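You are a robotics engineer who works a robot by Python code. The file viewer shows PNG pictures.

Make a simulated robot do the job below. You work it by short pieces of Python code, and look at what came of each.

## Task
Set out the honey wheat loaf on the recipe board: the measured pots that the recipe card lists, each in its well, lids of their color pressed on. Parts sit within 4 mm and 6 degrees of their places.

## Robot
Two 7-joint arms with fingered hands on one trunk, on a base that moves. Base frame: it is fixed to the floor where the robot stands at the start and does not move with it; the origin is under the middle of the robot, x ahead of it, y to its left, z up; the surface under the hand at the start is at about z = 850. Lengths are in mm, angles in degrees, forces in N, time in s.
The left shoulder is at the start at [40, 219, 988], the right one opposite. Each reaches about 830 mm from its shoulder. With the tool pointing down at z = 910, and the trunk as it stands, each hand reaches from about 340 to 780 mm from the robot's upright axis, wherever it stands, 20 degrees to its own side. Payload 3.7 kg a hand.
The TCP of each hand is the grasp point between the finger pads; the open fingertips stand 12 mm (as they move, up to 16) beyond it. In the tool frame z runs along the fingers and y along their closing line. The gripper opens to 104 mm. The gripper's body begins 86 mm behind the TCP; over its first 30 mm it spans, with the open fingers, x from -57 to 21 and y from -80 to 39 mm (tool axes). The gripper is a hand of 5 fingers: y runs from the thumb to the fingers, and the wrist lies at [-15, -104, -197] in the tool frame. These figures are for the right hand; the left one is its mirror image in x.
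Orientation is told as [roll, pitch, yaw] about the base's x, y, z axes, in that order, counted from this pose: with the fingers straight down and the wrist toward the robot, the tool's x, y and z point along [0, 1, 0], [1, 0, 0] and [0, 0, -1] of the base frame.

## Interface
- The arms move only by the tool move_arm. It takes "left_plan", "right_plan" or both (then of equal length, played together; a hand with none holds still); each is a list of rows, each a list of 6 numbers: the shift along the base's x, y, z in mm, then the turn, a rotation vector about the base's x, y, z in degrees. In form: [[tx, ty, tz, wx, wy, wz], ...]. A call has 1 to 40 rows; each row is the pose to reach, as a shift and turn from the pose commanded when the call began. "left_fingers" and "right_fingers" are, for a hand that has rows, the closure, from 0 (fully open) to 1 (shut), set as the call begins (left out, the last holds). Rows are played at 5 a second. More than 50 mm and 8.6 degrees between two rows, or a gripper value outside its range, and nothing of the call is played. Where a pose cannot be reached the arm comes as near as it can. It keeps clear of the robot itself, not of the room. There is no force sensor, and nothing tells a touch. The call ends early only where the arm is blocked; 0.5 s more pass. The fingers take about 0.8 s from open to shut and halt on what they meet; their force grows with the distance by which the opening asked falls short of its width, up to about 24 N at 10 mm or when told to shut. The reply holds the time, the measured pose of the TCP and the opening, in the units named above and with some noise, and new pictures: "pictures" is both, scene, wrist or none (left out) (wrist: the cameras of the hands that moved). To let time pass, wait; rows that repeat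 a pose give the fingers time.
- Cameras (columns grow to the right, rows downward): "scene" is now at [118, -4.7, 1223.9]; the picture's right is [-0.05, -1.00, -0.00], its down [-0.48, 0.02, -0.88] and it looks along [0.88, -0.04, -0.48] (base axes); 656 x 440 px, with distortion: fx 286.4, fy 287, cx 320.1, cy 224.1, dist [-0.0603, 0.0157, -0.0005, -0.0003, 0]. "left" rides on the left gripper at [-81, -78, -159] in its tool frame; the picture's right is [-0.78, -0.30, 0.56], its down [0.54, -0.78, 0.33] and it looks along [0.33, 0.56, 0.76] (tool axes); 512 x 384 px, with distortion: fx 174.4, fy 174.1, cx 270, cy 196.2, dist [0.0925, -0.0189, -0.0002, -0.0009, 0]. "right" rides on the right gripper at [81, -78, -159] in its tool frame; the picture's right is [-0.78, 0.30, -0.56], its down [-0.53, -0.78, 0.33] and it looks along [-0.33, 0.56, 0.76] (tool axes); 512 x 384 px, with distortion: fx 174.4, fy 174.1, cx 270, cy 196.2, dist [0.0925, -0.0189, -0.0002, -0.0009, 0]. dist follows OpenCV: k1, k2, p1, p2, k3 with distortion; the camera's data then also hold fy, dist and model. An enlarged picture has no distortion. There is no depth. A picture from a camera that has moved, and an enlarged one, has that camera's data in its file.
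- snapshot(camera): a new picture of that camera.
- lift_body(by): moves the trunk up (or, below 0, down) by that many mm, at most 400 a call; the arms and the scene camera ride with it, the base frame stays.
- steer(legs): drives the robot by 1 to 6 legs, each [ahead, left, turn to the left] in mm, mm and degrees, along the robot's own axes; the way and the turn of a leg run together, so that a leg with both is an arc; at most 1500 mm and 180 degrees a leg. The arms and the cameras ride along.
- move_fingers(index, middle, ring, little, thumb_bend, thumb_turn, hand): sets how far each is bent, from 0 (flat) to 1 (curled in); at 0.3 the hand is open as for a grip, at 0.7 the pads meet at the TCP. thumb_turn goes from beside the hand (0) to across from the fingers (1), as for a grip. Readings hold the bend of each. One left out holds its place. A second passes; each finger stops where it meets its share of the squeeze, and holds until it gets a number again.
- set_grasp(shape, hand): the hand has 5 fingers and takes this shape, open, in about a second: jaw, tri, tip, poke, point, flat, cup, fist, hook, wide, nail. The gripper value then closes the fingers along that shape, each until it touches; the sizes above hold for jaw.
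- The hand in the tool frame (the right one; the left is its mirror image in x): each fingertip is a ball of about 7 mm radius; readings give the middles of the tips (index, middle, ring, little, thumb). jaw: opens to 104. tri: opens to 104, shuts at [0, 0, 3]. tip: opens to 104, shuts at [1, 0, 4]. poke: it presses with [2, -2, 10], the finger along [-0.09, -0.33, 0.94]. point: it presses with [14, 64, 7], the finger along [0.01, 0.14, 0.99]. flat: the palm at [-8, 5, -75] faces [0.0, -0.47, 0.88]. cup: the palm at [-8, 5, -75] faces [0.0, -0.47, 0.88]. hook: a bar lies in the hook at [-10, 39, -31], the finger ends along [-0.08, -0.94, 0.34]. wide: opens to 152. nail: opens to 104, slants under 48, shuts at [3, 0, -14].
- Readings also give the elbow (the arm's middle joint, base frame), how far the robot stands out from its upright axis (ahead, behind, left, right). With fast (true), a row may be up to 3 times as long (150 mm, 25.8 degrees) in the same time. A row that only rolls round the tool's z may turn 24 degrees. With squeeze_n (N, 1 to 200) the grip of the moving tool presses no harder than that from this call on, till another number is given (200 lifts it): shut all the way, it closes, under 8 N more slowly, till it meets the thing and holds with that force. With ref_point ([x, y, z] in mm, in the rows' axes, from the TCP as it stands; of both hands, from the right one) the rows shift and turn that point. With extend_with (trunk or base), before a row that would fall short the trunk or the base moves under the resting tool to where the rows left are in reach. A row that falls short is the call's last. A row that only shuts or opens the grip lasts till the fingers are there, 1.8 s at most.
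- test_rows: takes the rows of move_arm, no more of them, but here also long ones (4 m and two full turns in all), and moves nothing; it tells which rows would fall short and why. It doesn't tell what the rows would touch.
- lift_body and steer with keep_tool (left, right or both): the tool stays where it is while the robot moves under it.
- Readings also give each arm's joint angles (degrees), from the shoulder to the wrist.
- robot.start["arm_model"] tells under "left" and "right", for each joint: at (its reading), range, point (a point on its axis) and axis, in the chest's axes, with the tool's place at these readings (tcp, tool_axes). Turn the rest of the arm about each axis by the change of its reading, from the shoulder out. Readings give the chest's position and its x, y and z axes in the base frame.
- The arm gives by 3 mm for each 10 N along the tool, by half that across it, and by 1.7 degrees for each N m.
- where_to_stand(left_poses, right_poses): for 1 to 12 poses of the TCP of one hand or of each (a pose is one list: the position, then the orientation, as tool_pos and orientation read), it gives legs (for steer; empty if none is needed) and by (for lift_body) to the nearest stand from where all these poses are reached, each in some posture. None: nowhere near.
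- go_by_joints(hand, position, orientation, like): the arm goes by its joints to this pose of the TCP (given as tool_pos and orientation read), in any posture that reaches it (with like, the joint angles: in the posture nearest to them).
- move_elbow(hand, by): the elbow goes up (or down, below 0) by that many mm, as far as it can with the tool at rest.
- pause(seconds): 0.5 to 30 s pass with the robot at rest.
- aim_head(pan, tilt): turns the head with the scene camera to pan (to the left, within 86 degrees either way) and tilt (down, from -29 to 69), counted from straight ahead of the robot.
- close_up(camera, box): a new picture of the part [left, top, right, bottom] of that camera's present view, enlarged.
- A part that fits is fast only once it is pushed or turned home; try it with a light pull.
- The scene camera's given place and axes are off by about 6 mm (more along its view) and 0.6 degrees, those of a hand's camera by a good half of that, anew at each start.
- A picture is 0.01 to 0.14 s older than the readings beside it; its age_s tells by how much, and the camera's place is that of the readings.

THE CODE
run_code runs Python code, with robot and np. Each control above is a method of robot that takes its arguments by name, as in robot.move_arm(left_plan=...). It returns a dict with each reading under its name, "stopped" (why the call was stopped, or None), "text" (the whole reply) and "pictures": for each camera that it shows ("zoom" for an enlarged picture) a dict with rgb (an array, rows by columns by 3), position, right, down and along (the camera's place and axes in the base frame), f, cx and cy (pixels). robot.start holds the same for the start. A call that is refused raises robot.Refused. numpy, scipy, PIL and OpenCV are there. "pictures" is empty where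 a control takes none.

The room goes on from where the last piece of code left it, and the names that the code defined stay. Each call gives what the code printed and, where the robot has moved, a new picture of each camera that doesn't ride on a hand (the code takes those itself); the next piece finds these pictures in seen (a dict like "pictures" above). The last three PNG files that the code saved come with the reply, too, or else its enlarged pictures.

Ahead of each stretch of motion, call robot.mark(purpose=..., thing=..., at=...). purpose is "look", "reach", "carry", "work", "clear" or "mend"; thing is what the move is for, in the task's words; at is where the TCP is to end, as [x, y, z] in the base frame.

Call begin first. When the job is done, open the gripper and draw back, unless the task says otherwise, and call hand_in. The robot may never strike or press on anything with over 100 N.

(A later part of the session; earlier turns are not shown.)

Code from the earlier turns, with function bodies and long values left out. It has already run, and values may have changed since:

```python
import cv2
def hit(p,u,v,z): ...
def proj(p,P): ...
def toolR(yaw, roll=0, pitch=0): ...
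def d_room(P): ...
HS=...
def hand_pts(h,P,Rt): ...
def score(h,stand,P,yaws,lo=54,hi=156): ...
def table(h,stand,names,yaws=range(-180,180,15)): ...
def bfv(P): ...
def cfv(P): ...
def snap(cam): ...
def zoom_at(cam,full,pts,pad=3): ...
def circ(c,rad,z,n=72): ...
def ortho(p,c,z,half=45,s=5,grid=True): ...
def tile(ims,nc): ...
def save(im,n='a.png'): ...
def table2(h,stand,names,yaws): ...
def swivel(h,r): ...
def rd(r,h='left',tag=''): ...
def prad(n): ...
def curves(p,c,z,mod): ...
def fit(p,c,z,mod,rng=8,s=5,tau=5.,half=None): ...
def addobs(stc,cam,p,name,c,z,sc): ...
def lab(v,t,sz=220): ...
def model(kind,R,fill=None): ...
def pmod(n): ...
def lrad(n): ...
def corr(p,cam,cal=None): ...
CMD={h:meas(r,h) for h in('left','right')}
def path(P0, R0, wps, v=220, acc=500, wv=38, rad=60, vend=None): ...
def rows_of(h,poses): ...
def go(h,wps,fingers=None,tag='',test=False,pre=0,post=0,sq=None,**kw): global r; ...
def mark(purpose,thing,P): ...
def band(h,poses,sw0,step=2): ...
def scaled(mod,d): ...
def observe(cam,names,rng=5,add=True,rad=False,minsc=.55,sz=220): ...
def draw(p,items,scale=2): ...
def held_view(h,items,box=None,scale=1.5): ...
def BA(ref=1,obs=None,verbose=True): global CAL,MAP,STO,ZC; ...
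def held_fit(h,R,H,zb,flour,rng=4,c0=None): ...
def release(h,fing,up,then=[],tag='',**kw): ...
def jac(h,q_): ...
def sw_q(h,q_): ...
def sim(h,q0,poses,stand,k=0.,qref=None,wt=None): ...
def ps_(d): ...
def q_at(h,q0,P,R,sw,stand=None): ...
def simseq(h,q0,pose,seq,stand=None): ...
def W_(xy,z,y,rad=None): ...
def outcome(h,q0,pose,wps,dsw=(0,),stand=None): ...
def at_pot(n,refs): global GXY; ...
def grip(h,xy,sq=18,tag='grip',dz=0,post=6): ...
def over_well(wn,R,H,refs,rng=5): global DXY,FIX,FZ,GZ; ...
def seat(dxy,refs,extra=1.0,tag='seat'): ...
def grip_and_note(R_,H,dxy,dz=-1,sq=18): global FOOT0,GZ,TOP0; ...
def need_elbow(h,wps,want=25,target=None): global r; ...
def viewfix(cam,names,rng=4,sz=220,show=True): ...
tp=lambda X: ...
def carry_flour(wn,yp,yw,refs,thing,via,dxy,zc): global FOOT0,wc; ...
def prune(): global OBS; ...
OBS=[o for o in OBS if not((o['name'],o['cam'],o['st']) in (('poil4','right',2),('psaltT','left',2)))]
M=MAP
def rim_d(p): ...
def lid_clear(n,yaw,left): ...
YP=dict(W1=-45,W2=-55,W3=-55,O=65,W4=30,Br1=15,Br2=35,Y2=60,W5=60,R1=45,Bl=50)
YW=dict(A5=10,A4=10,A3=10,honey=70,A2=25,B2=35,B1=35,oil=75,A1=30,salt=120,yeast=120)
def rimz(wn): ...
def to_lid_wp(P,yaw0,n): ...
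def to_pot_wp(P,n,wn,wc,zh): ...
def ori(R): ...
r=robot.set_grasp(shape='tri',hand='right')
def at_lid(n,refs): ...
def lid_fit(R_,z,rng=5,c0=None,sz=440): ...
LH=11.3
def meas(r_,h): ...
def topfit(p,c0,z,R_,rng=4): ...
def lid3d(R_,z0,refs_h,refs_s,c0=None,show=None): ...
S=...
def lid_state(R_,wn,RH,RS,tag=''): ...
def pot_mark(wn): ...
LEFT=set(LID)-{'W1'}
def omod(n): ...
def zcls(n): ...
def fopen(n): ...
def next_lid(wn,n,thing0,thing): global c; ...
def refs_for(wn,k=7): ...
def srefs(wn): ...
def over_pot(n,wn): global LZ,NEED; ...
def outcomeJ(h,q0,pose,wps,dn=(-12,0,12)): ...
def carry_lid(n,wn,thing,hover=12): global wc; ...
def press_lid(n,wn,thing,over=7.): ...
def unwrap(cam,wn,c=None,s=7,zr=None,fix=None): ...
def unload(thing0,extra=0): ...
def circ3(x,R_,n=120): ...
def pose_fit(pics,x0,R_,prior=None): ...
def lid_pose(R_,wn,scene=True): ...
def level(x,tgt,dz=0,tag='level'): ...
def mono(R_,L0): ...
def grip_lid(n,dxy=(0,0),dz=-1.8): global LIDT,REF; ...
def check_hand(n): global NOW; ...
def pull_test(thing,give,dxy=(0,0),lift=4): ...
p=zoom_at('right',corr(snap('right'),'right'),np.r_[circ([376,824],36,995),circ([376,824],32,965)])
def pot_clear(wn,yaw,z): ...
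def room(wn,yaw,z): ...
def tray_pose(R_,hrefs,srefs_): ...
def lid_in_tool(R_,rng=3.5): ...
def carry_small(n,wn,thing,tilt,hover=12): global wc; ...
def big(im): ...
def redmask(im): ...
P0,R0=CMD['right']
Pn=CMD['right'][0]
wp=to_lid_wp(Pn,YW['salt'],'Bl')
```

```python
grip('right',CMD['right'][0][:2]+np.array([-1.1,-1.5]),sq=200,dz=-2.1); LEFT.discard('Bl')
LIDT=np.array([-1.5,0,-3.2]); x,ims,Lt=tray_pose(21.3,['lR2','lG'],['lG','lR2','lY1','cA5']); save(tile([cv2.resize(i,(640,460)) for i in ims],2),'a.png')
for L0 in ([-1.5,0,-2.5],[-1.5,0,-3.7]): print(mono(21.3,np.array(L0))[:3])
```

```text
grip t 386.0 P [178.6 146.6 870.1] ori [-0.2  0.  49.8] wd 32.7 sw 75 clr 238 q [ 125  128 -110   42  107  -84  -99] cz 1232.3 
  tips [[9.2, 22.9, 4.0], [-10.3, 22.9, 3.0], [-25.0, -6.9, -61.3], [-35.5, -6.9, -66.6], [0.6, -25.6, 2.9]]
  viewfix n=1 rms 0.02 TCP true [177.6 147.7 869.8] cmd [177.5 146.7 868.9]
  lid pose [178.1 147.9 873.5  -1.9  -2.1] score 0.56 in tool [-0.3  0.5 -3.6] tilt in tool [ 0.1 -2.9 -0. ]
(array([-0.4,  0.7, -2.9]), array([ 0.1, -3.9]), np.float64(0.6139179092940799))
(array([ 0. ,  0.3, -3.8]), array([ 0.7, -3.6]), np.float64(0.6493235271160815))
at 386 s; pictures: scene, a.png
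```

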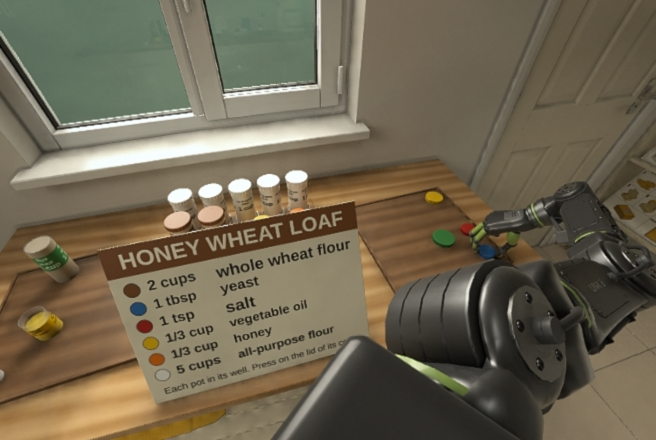

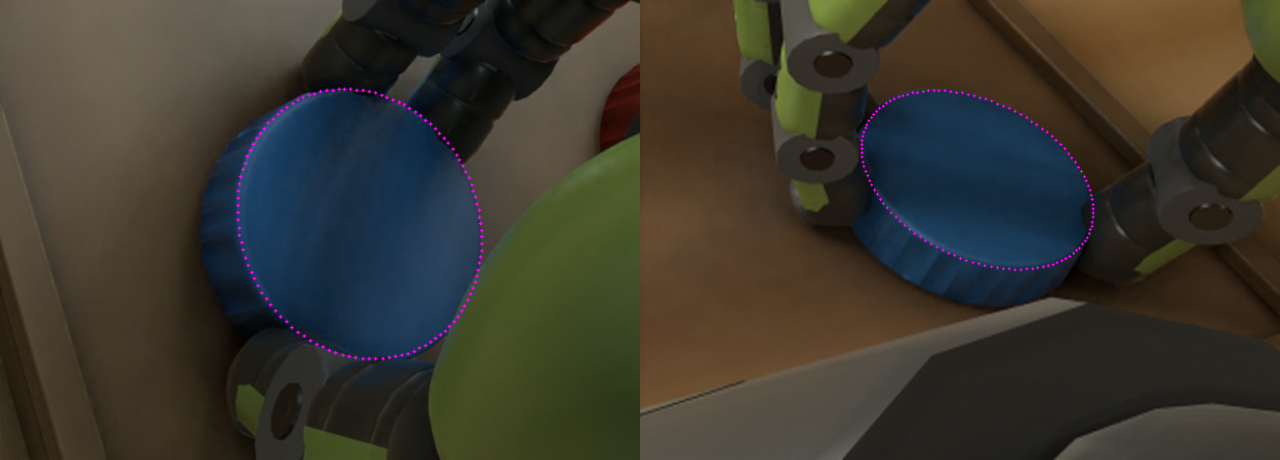

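```python
for nm in ('lBl','lR1'):
    ob=[o for o in OBS if o['name']==nm and o.get('cam','right')=='right'][-1]
    p=corr(ob['p'],'right'); X=cfv(hit(p,*ob['uv'],872.4))
    x_,S,im=pose_fit([(p,lambda X:np.array(X))],np.r_[X,0,0],21.3-.45,lambda x:.02*(x[2]-872.4)**2)
    print(nm,x_,'%.2f'%S,'tilt in tool',toolR(YP[nm[1:]]).T@[x_[3],x_[4],0]); save(im[0],nm+'.png')
p=corr(zoom_at('scene',corr(snap('scene'),'scene'),np.r_[circ(M['lR2'],30,878),circ(M['lR2'],30,850)]),'scene')
x_,S,im=pose_fit([(p,lambda X:np.array(X))],np.r_[M['lR2'],872.4,0,0],21.3-.4,lambda x:.02*(x[2]-872.4)**2); print(x_,S,toolR(50).T@[x_[3],x_[4],0]); save(im[0],'a.png')
```

```text
Traceback (most recent call last):
  File "code156", line 4, in <module>
    x_,S,im=pose_fit([(p,lambda X:np.array(X))],np.r_[X,0,0],21.3-.45,lambda x:.02*(x[2]-872.4)**2)
            ~~~~~~~~^^^^^^^^^^^^^^^^^^^^^^^^^^^^^^^^^^^^^^^^^^^^^^^^^^^^^^^^^^^^^^^^^^^^^^^^^^^^^^^
  File "code107", line 7, in pose_fit
    f=p['rgb'].astype(np.float32); off=fix(x0[:3])-x0[:3]; sc=np.linalg.norm(proj(p,bfv([x0[:3]+[0,1,0]]))-proj(p,bfv([x0[:3]])))
      ~^^^^^^^
KeyError: 'rgb'
at 386 s; pictures: none, as the robot has not moved
```

```python
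ims=[]
for nm,R_ in (('lR2',21.3),('lY1',26.5),('lG',30)):
    p=corr(zoom_at('scene',corr(snap('scene'),'scene'),np.r_[circ(M[nm],R_+9,878),circ(M[nm],R_+9,850)]),'scene')
    x_,S,im=pose_fit([(p,lambda X:np.array(X))],np.r_[M[nm],872.4,0,0],R_-.4,lambda x:.02*(x[2]-872.4)**2); print(nm,x_,S,toolR(50).T@[x_[3],x_[4],0]); ims.append(cv2.resize(im[0],(492,333)))
P=meas(r,'right')[0]; p=corr(zoom_at('scene',corr(snap('scene'),'scene'),np.r_[circ(P,30,878),circ(P,30,850)]),'scene')
x_,S,im=pose_fit([(p,lambda X:np.array(X))],np.r_[P[:2],873,0,0],21.3-.4,lambda x:.02*(x[2]-873)**2); print('Bl',x_,S,toolR(50).T@[x_[3],x_[4],0]); ims.append(cv2.resize(im[0],(492,333)))
save(tile(ims,2),'a.png')
```

```text
lR2 [263.7 143.5 872.5  -0.9  -0.7] 0.5812935400658846 [ 0.2 -1.2  0. ]
lY1 [418.4 161.9 872.5  -0.5  -0.2] 0.9396338180956976 [ 0.3 -0.5  0. ]
lG [253.7 231.9 872.5  -0.4   0.1] 0.7804824821224479 [ 0.4 -0.2  0. ]
Bl [178.8 146.8 873.1  -2.2  -1.8] 0.5986643254141423 [ 0.5 -2.8  0. ]
at 386 s; pictures: a.png
```

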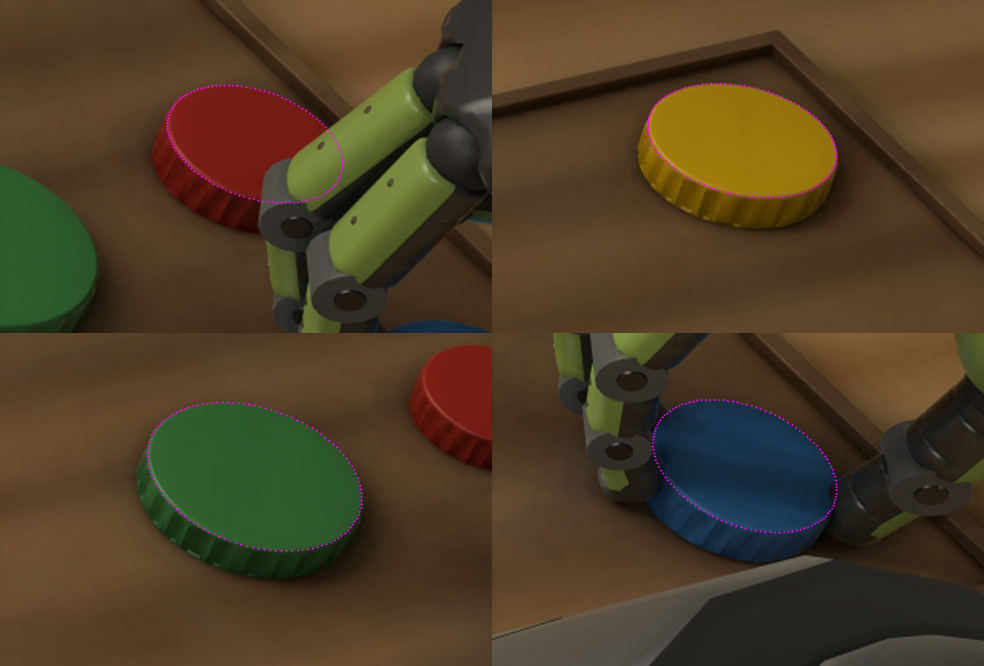

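```python
YW['yeast']=118; LIDT=np.array([-.4,.5,-3.4]); REF=mono(21.3,LIDT)
n,wn='Bl','yeast'; y=YW[wn]; wc=M['q'+wn]-(toolR(y)@LIDT)[:2]; zh=rimz(wn)+12+LH+LIDT[2]
wp=to_pot_wp(CMD['right'][0],n,wn,wc,zh); print([np.round(w_[0]) for w_ in wp])
carry_small('Bl','yeast','blue lid',np.array([.3,-1.9])); over_pot('Bl','yeast'); check_hand('Bl'); print('lid tilt in world',NOW[4][3:])
```

```text
[array([178., 147., 930.]), array([ 330,  450, 1030]), array([ 335,  620, 1050]), array([ 307.,  801., 1050.]), array([287., 821., 990.]), array([287., 821., 943.])]
[[(104, 40, 19), (105, 24, 31)], [(110, 54, 18), (112, 37, 24)], [(117, 63, 17), (118, 46, 17)]]
hand clr 35.59137957387754
over yeast t 392.6 P [287.9 819.6 943.8] ori [  1.8  -0.2 117.9] wd 30.7 sw 110 clr 55 q [  96   51 -117   77  139  -55  -76] cz 1229.1 
coil out of view
csalt out of view
cA2 out of view
cA3 out of view
choney out of view
cA4 out of view
  viewfix: none
  lid in tool [-0.8 -0.3 -4.2] [-0.4 -0.7 -4.9] 0.76 lid [287.7 819.6 947.7] pot map [287.6 821.3] pot direct [286.6 818.4] 0.65
  need [-0.1  1.7]
  in hand: moved [-1.3 -0.1  0.3] tilted [0.8 0.5] 0.56 tips [[8.8, 22.5, 4.1], [-9.7, 22.4, 3.0], [0.6, -25.6, 2.9]]
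lid tilt in world [-0.1 -1.7]
at 393 s; pictures: scene, a.png, b.png
```

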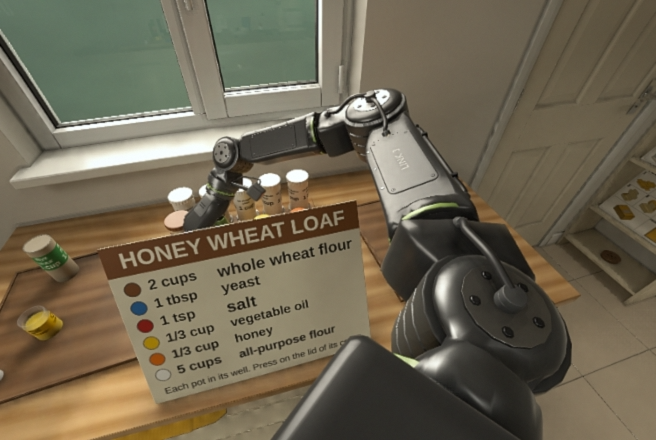

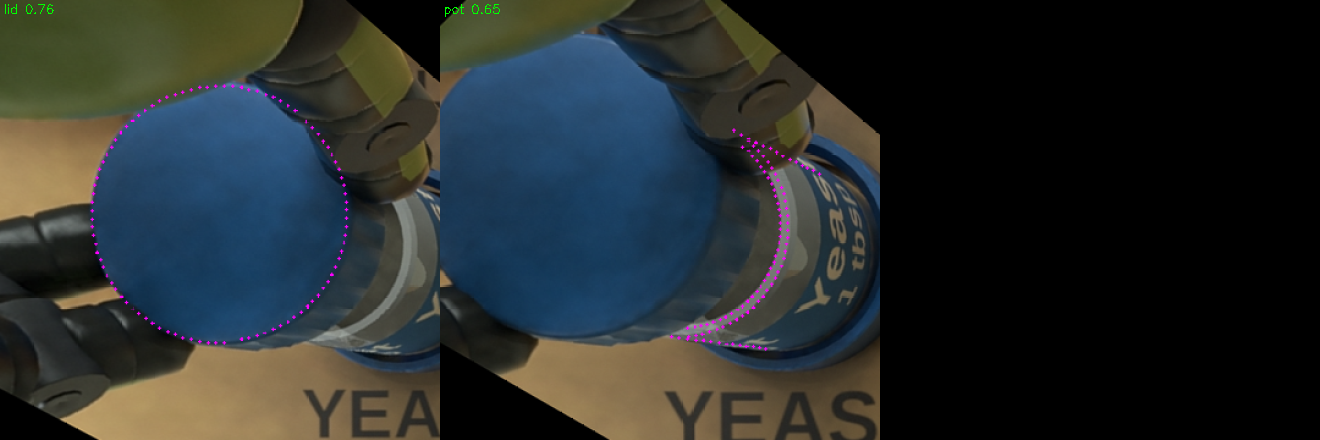

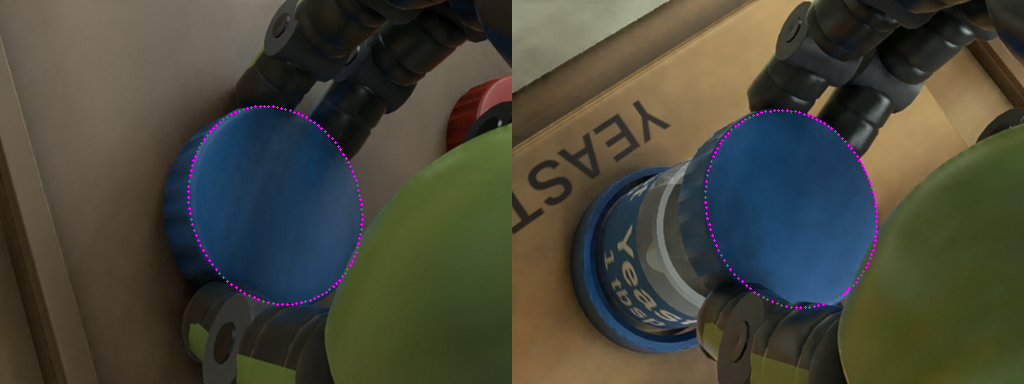

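```python
P,Rt=meas(r,'right'); print(P,CMD['right'][0],M['wyeast'],M['qyeast'],ZC[zcls('qyeast')],ZC[zcls('qsalt')])
LIDT=np.array([-1.5,.2,-3.6]); L,Xv,S,v,p=lid_in_tool(21.3); X=P+Rt@L; print('lid',L,X,S)
pc=M['qyeast']; zq=ZC[zcls('qyeast')]; ims=[]
p=corr(zoom_at('right',corr(snap('right'),'right'),np.r_[circ(pc,30,zq),circ(pc,28,zq-50)]),'right')
for dz in (0,1,2):
    c,S2,v=fit(p,pc-[1,2],zq+dz,[(18.1,0,'near',1),(18.1,-35,'side',1.5),(16.8,0,'near',.7)],rng=3.5,half=40); print(dz,c,'%.3f'%S2,'need',c-X[:2]); ims.append(lab(v,'pot %.2f'%S2,440))
save(tile(ims,3),'a.png'); save(cv2.resize(p['rgb'],None,fx=1.8,fy=1.8),'b.png')
```

```text
[286.7 819.4 943.5] [287.4 820.6 942.7] [288.4 821.8] [287.6 821.3] 921.4099081466159 921.4099081466159
lid [-1.3  0.2 -3.2] [287.8 820.2 946.6] 0.7481227151460809
0 [286.4 818.3] 0.649 need [-1.4 -2. ]
1 [286.2 818. ] 0.653 need [-1.6 -2.3]
2 [286.1 817.3] 0.654 need [-1.7 -2.9]
at 393 s; pictures: a.png, b.png
```

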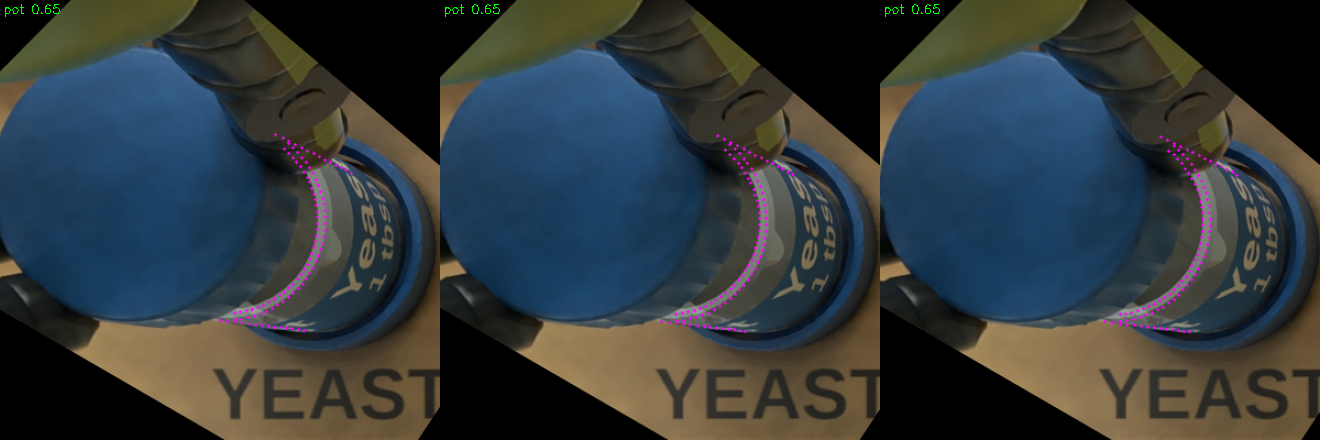

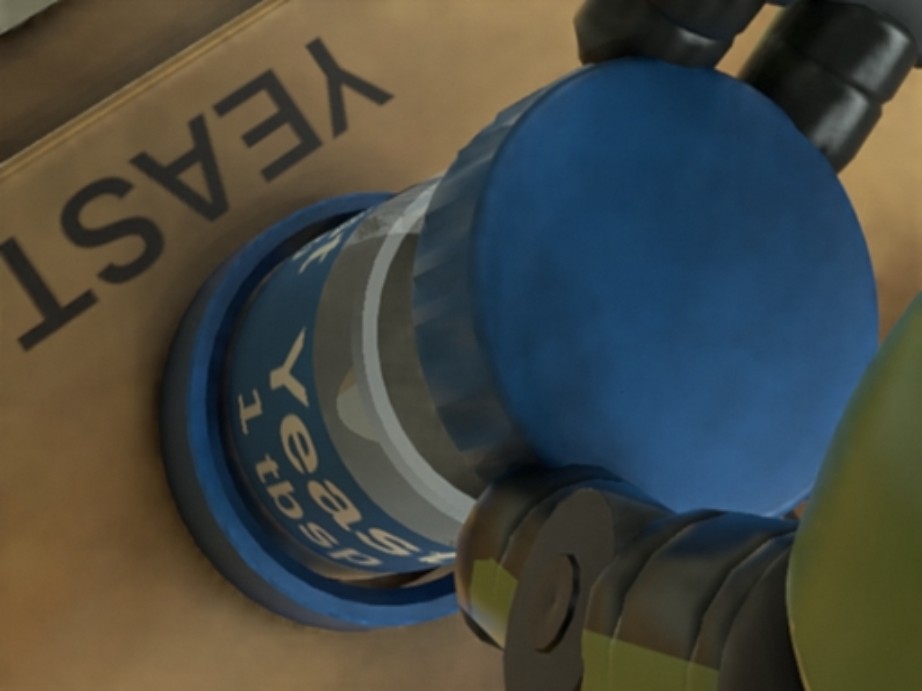

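```python
NEED=np.array([-1.2,-1.9]); LZ=945.7; press_lid('Bl','yeast','blue lid',over=8)
```

```text
press yeast t 394.4 P [286.8 819.9 918.5] ori [  1.5  -0.6 117.8] wd 31.0 sw 111 clr 40 q [  92   50 -116   75  139  -54  -79] cz 1229.7 
coil out of view
csalt out of view
cA2 out of view
cA3 out of view
choney out of view
cA4 out of view
  viewfix: none
  lid [286.6 820.6 920. ] over seat -3.3 off pot [-0.9 -0.7] in tool [-1.1  1.  -2.8] give 5.0 tips [8.8, 22.5, 4.1] [-9.7, 22.4, 3.0] [1.4, -26.2, 2.8]
at 394 s; pictures: scene, a.png
```

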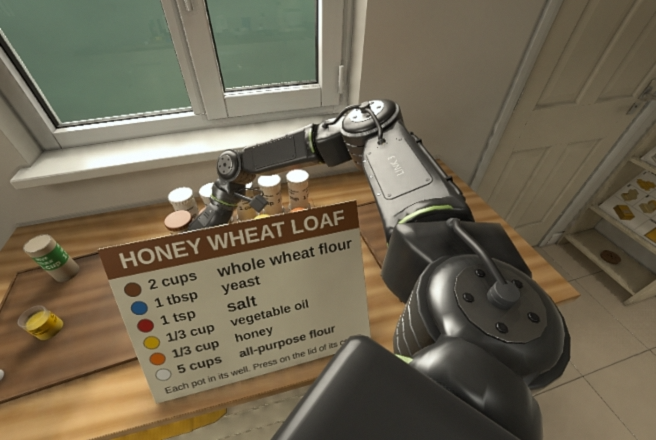

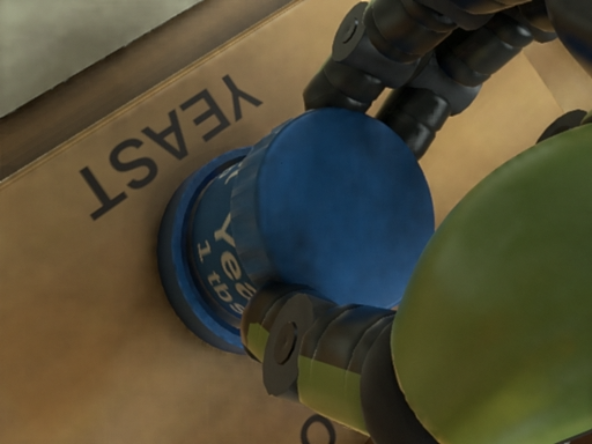

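```python
P,Rt=meas(r,'right'); print(P)
for L0 in ([-1.1,1,-2.8],[-.5,0,-4.5]):
    m=mono(21.3,np.array(L0)); print(m[:3],m[4])
p=corr(zoom_at('right',corr(snap('right'),'right'),np.r_[circ(pc,28,926),circ(pc,28,875)]),'right')
save(cv2.resize((255*(p['rgb']/255.)**.65).astype(np.uint8),None,fx=1.8,fy=1.8),'a.png'); save(tile([NOW[3],m[3]],2),'b.png')
```

```text
[286.1 819.2 917.3]
(array([-0.9,  1.7, -2.8]), array([ 3. , -5.2]), np.float64(0.5346041604937756)) [286.1 821.1 920.1  -0.4  -4.4]
(array([-0.1,  1. , -4.5]), array([ 4.5, -4.9]), np.float64(0.541165661867097)) [285.8 820.2 921.8  -1.9  -4.8]
at 394 s; pictures: a.png, b.png
```

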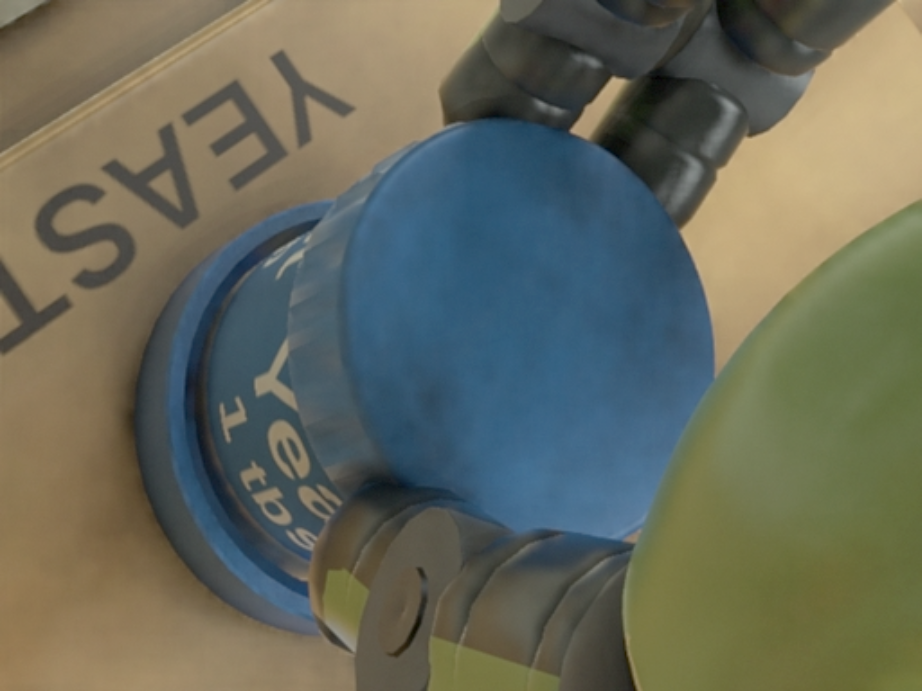

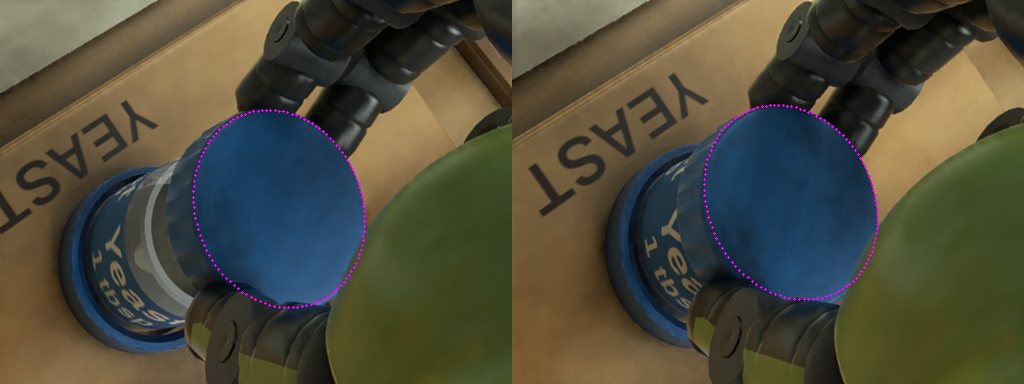

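```python
pull_test('blue lid',5.,dxy=(0,0),lift=6); print(meas(r,'right')[0],CMD['right'][0])
```

```text
pull t 395.3 P [285.5 818.9 923.6] ori [  1.8  -0.4 118.1] wd 30.4 sw 110 clr 43 q [  92   51 -116   76  138  -54  -78] cz 1229.4 
[284.9 817.7 922.9] [286.2 818.7 923.3]
at 395 s; pictures: scene, a.png, b.png
```

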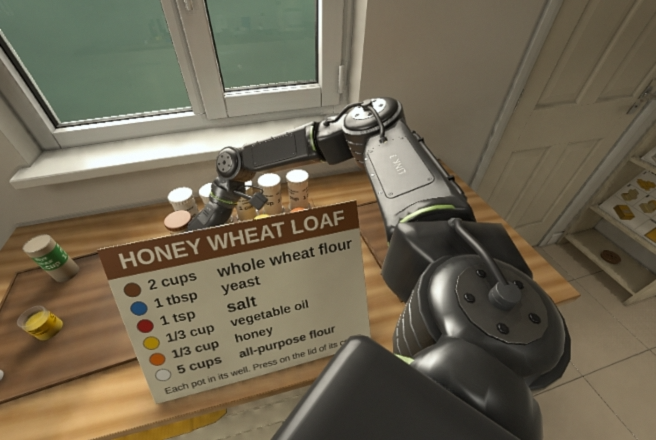

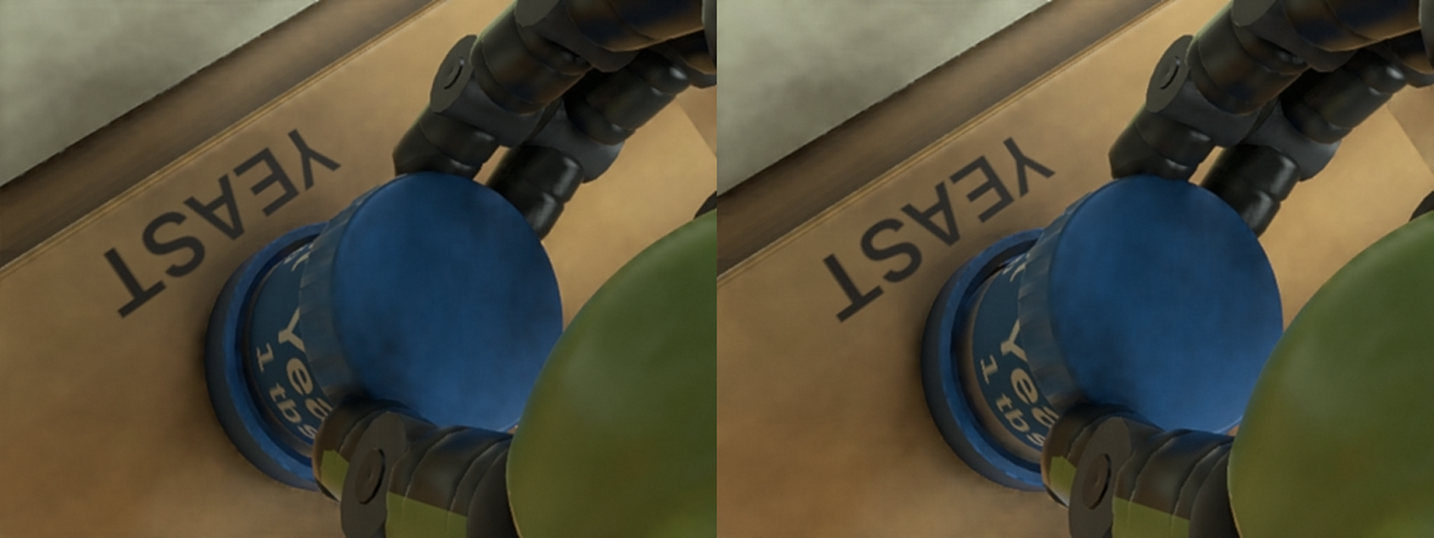

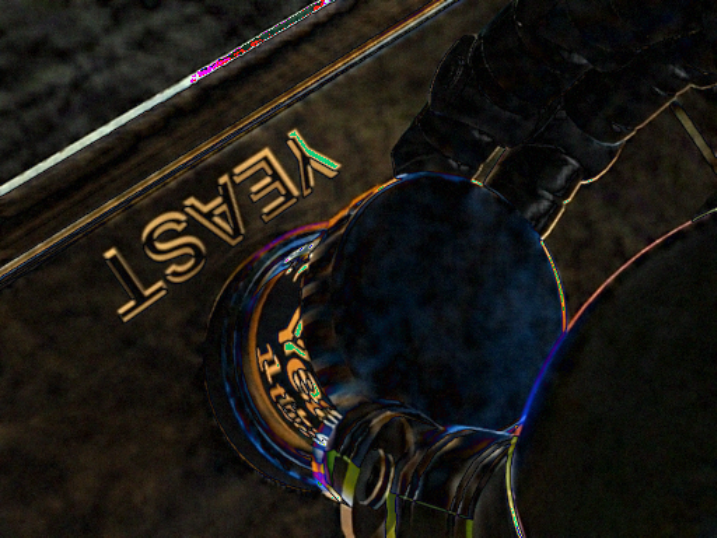

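```python
p_press=p
p=corr(zoom_at('right',corr(snap('right'),'right'),np.r_[circ(pc,28,926),circ(pc,28,875)]),'right')
save(cv2.resize((255*(p['rgb']/255.)**.65).astype(np.uint8),None,fx=1.8,fy=1.8),'a.png')
print(r['right_fingertips'])
```

```text
[[8.8, 22.5, 4.1], [-8.6, 23.0, 4.3], [-25.4, -3.9, -65.1], [-36.5, -5.4, -71.5], [0.4, -25.1, 3.5]]
at 395 s; pictures: a.png
```

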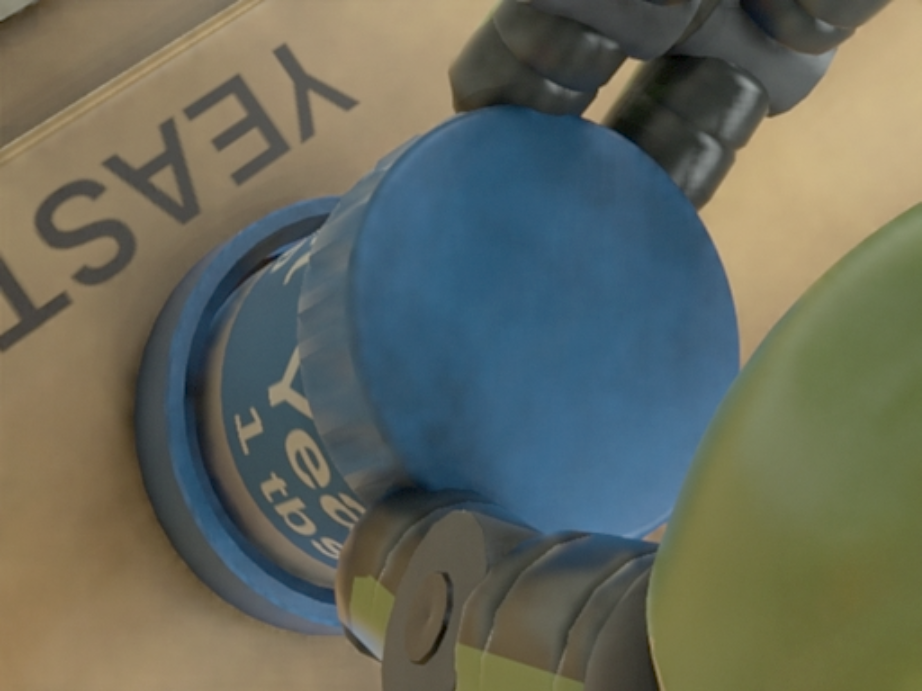

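```python
P0,R0=CMD['right']; mark('work','blue lid',P0-[0,0,6]); go('right',[(P0+[.3,.9,-6.],R0)],v=25,acc=100,tag='set back')
p=corr(zoom_at('right',corr(snap('right'),'right'),np.r_[circ(pc,28,926),circ(pc,28,875)]),'right')
save(cv2.resize((255*(p['rgb']/255.)**.65).astype(np.uint8),None,fx=1.8,fy=1.8),'a.png')
Pn=CMD['right'][0]
for end,yy in (([400,640,1200],90),([420,700,1230],90),([380,600,1180],80),([400,660,1180],100)):
    wp=[W_(Pn,1060,118,50),W_(end[:2],end[2],yy)]
    print(end,yy,outcomeJ('right',r['right_joint angles'],CMD['right'],[wp],dn=(-6,0,6)))
```

```text
set back t 396.1 P [286.8 819.2 919.2] ori [  1.8  -0.4 118.1] wd 30.4 sw 110 clr 40 q [  92   51 -115   75  138  -54  -78] cz 1229.4 
[400, 640, 1200] 90 [[(86, 40, 27)], [(89, 46, 26)], [(93, 50, 23)]]
[420, 700, 1230] 90 [[(91, 40, 26)], [(95, 45, 26)], [(99, 50, 23)]]
[380, 600, 1180] 80 [[(80, 40, 29)], [(82, 45, 26)], [(84, 49, 23)]]
[400, 660, 1180] 100 [[(90, 40, 24)], [(93, 45, 26)], [(97, 49, 23)]]
at 396 s; pictures: scene, a.png
```

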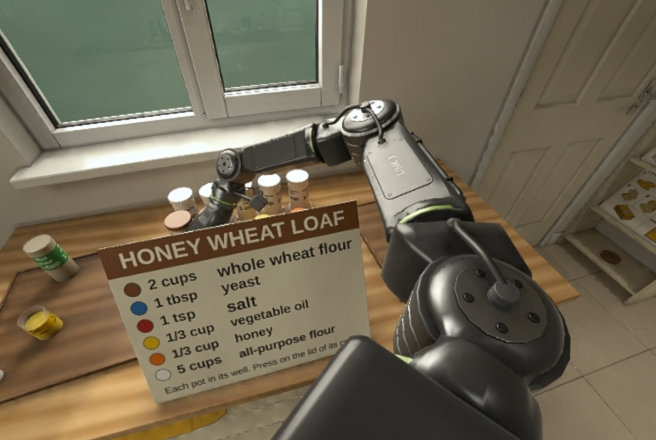

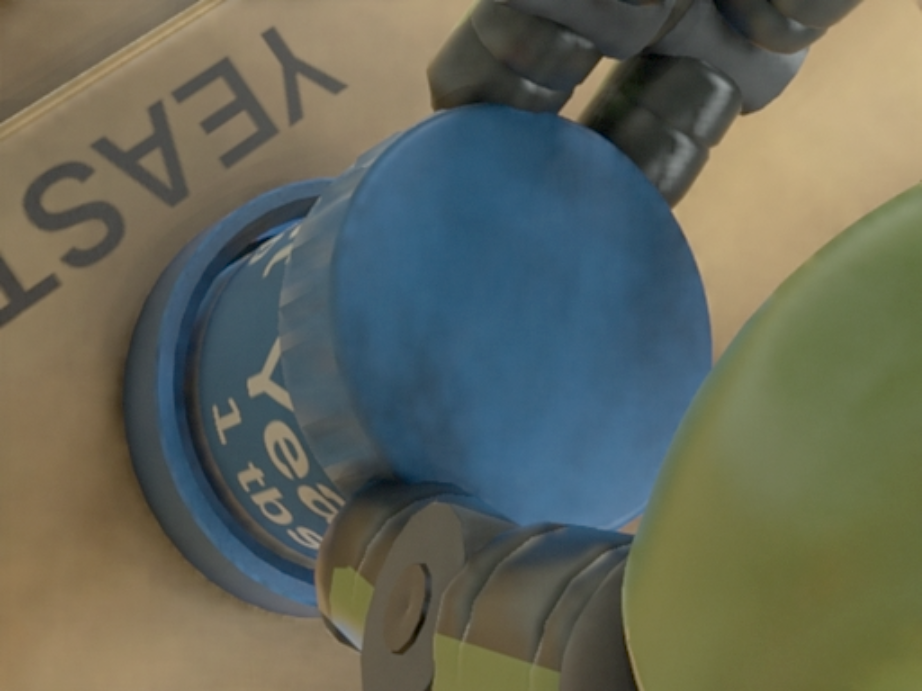

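```python
pf=corr(snap('right'),'right'); P,Rt=meas(r,'right')
Cc=Rt.T@(cfv(pf['position'])-P)
names=['A1','A2','A3','A4','A5','B1','B2','oil','honey','yeast','salt']
ims=[]
for end,yy in (([500,640,1130],75),([460,600,1150],60),([420,600,1150],40),([520,720,1130],95)):
    im=pf['rgb'].copy(); Re=toolR(yy)
    for n_ in names:
        for z,col in ((ZC[zcls('c'+n_)],(255,0,255)),(880,(0,255,255))):
            X=circ(M['q'+n_],26,z); Xl=(X-end)@Re; Xw=P+Xl@Rt.T; uv=proj(pf,bfv(Xw)); cv2.polylines(im,[uv.astype(np.int32)],True,col,1)
    ims.append(im); wp=[W_(Pn,1060,118,50),W_(end[:2],end[2],yy)]
    print(end,yy,outcomeJ('right',r['right_joint angles'],CMD['right'],[wp],dn=(-6,0,6)),(d_room(hand_pts('right',np.array(end,float),Re)[0])-HS[:,3]).min())
save(tile(ims,2),'a.png')
```

```text
[500, 640, 1130] 75 [[(100, 40, 17)], [(104, 45, 17)], [(108, 49, 17)]] 74.30430036984899
[460, 600, 1150] 60 [[(90, 40, 29)], [(93, 45, 26)], [(96, 50, 19)]] 109.85898384862242
[420, 600, 1150] 40 [[(83, 40, 29)], [(85, 45, 23)], [(87, 49, 15)]] 149.4769401033742
[520, 720, 1130] 95 [[(127, 41, -1)], [(158, 46, -1)], [(158, 50, -1)]] 43.99288228286741
at 396 s; pictures: a.png
```

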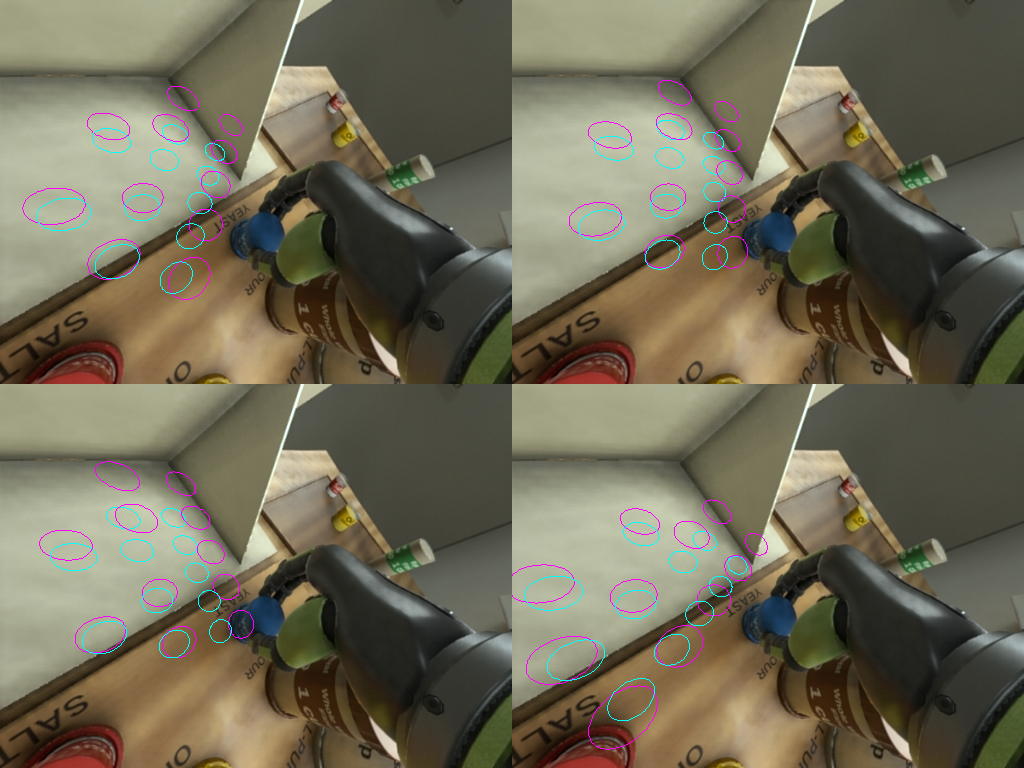

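```python
end=[460,600,1150]; Pn,Rn=CMD['right']; mark('clear','blue lid',end)
go('right',[(Pn+[0,0,.5],Rn)],fingers=.38,pre=1,tag='open')
go('right',[W_(Pn,1060,118,45),W_(end[:2],end[2],60)],fingers=.3,v=200,acc=400,post=1,tag='clear')
pf=corr(snap('right'),'right')
allp=np.vstack([np.r_[circ(M['q'+n_],36,ZC[zcls('c'+n_)]),circ(M['q'+n_],36,870)] for n_ in names])
save(cv2.resize(zoom_at('right',pf,allp)['rgb'],None,fx=2.2,fy=2.2,interpolation=cv2.INTER_CUBIC),'a.png')
```

```text
open t 397.7 P [286.1 819.7 919. ] ori [  1.8  -0.3 118.1] wd 63.4 sw 110 clr 40 q [  92   51 -115   76  138  -54  -78] cz 1229.4 
clear t 401.8 P [ 458.9  600.1 1149.8] ori [ 0.1 -0.2 60.2] wd 70.4 sw 94 clr 160 q [ 128   70 -123   60  122  -68  -38] cz 1231.3
at 402 s; pictures: scene, a.png
```

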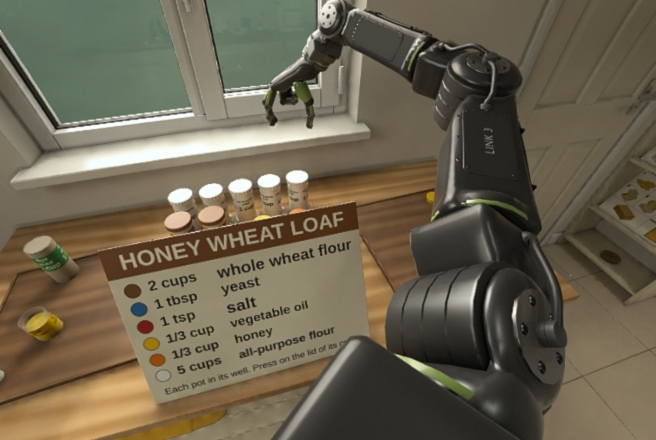

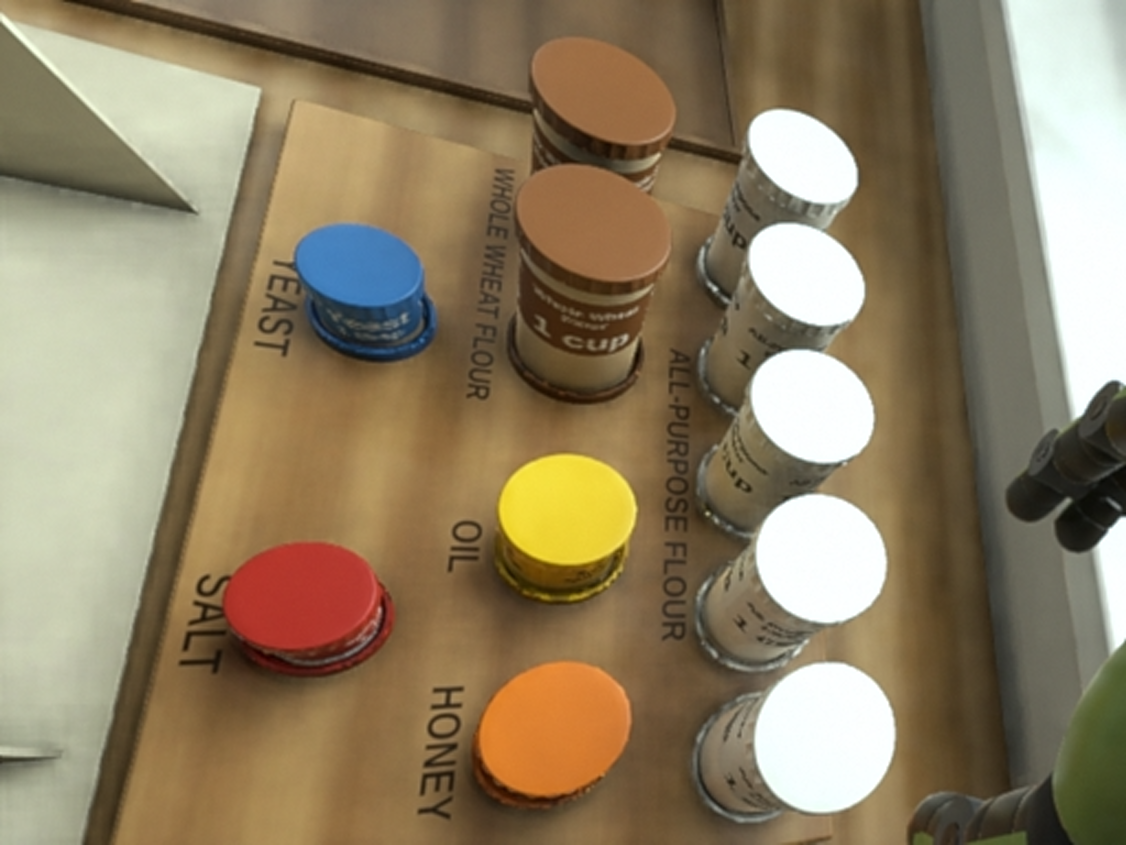

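```python
res={}; ims=[]
pf=corr(snap('right'),'right')
for n_ in names:
    R_=30 if n_[0] in 'AB' else 26.5 if n_[0] in 'oh' else 21.3; z=ZC[zcls('c'+n_)]; c0=M['w'+n_]
    p=corr(zoom_at('right',pf,np.r_[circ(c0,R_+12,z),circ(c0,R_+10,z-25)]),'right')
    x_,S,im=pose_fit([(p,lambda X:np.array(X))],np.r_[c0,z,0,0],R_-.3,lambda x:.05*(x[2]-z)**2); res[n_]=x_
    ims.append(lab(im[0],n_,300) if False else cv2.resize(im[0],(340,255)))
off=np.median([res[n_][:2]-M['w'+n_] for n_ in names],0); print('common offset',off)
for n_ in names: print(n_,'off well',res[n_][:2]-M['w'+n_]-off,'tilt',res[n_][3:])
save(tile(ims,4),'a.png')
ps=corr(snap('scene'),'scene')
z1=zoom_at('scene',ps,np.vstack([np.r_[circ(M['q'+n_],36,1000),circ(M['q'+n_],36,950)] for n_ in names[:7]]))['rgb']
save(cv2.resize(z1,None,fx=2,fy=2,interpolation=cv2.INTER_CUBIC),'b.png'); save(cv2.resize(pf['rgb'],None,fx=2,fy=2,interpolation=cv2.INTER_CUBIC),'c.png')
```

```text
common offset [-1.6 -1.7]
A1 off well [0.8 0.6] tilt [0.5 0.1]
A2 off well [-0.1 -0.4] tilt [ 0.  -0.1]
A3 off well [0.  0.4] tilt [ 0.  -0.1]
A4 off well [1.  0.5] tilt [-0.6 -0.1]
A5 off well [-0.9 -0.1] tilt [-0.5 -0.5]
B1 off well [-0.1 -0.3] tilt [-0.3 -0.1]
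B2 off well [-0.2 -0.6] tilt [-0.4 -0.2]
oil off well [-0.4  0.5] tilt [ 0.1 -0.8]
honey off well [0.8 0.6] tilt [1.4 0.4]
yeast off well [ 0.  -1.1] tilt [ 1.3 -0.3]
salt off well [1.2 0. ] tilt [2.2 0.1]
at 402 s; pictures: a.png, b.png, c.png
```

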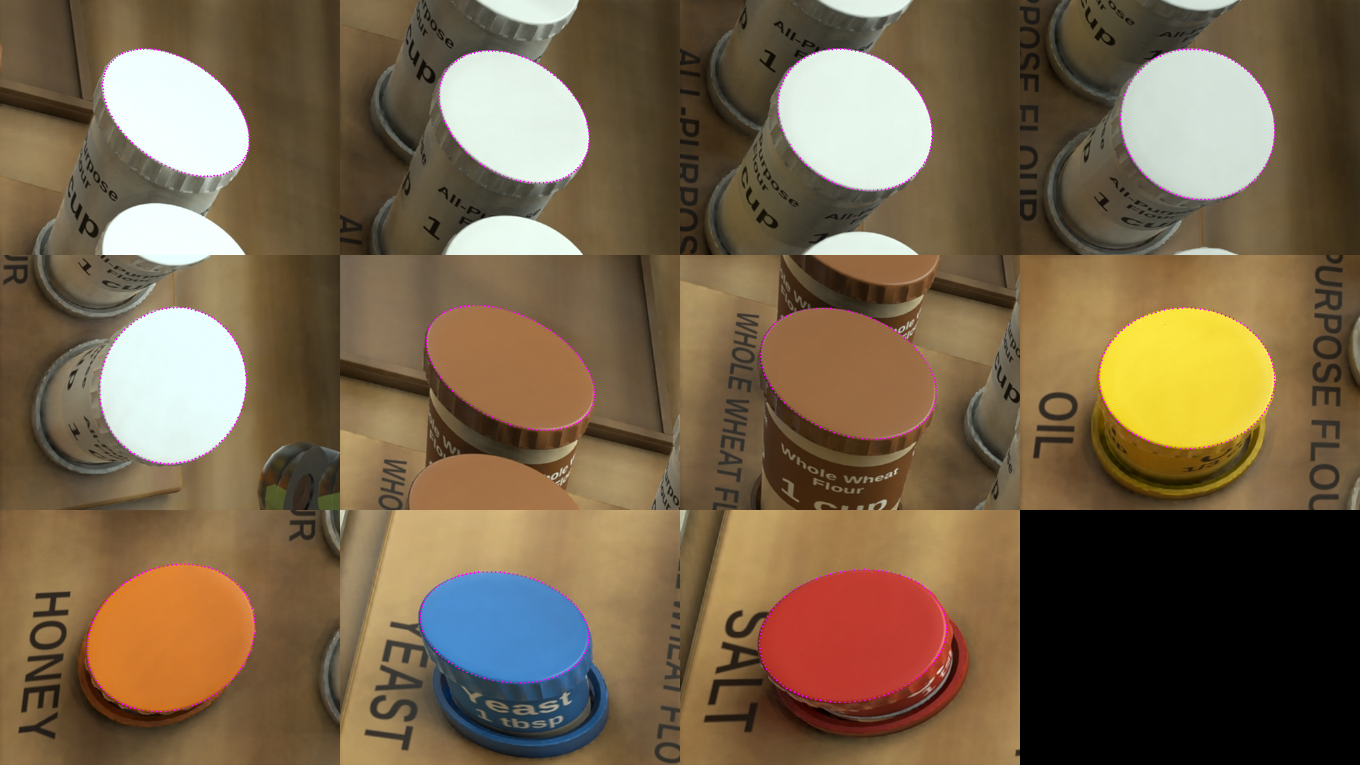

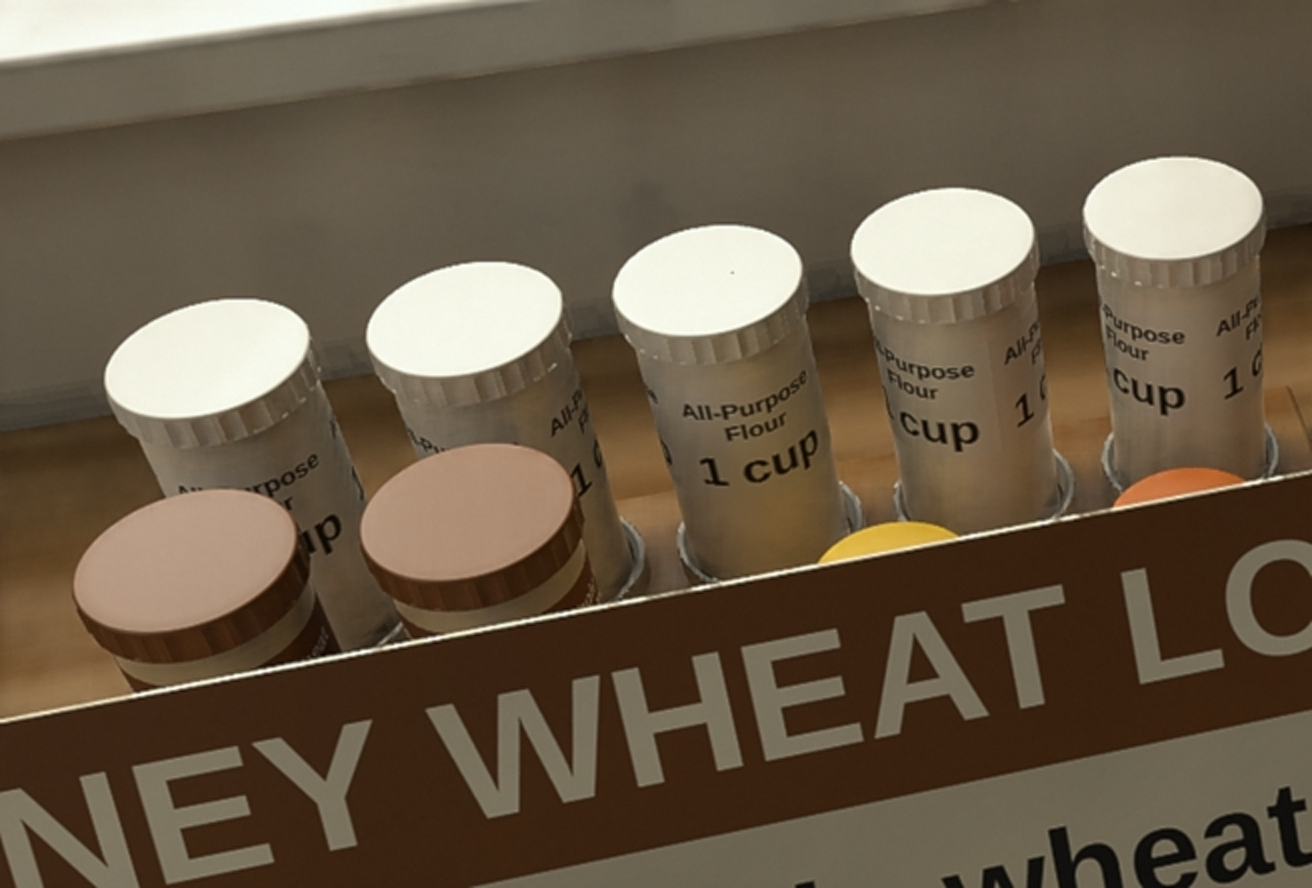

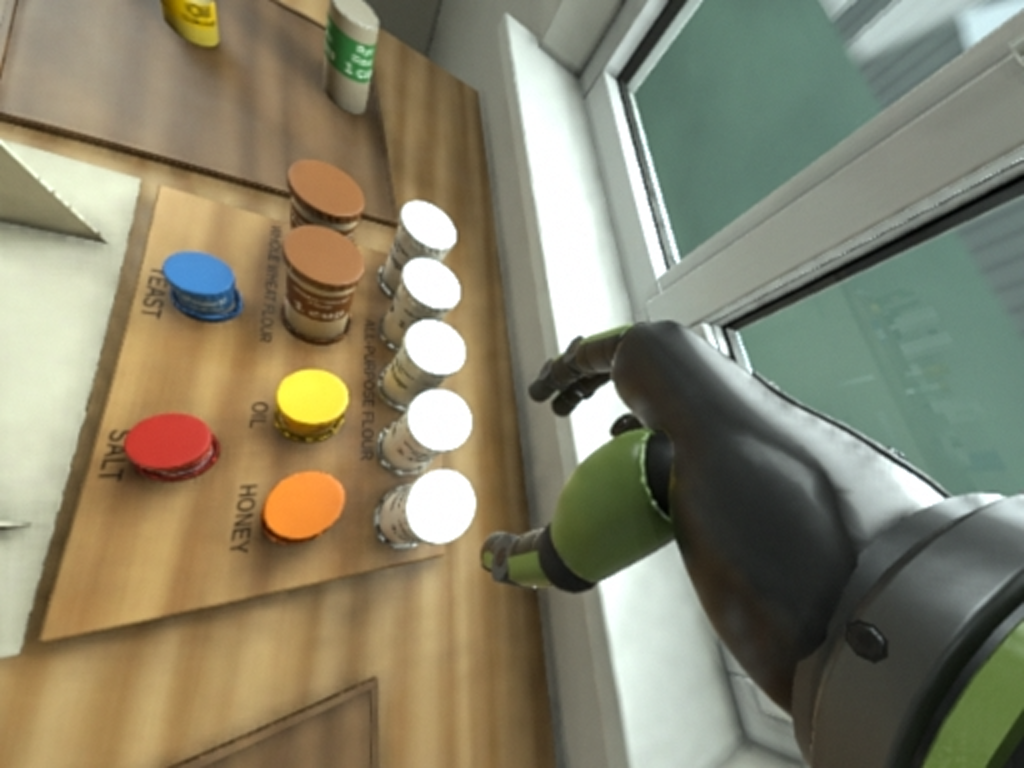

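Request:
hand_in()

```text
Handed in.
```

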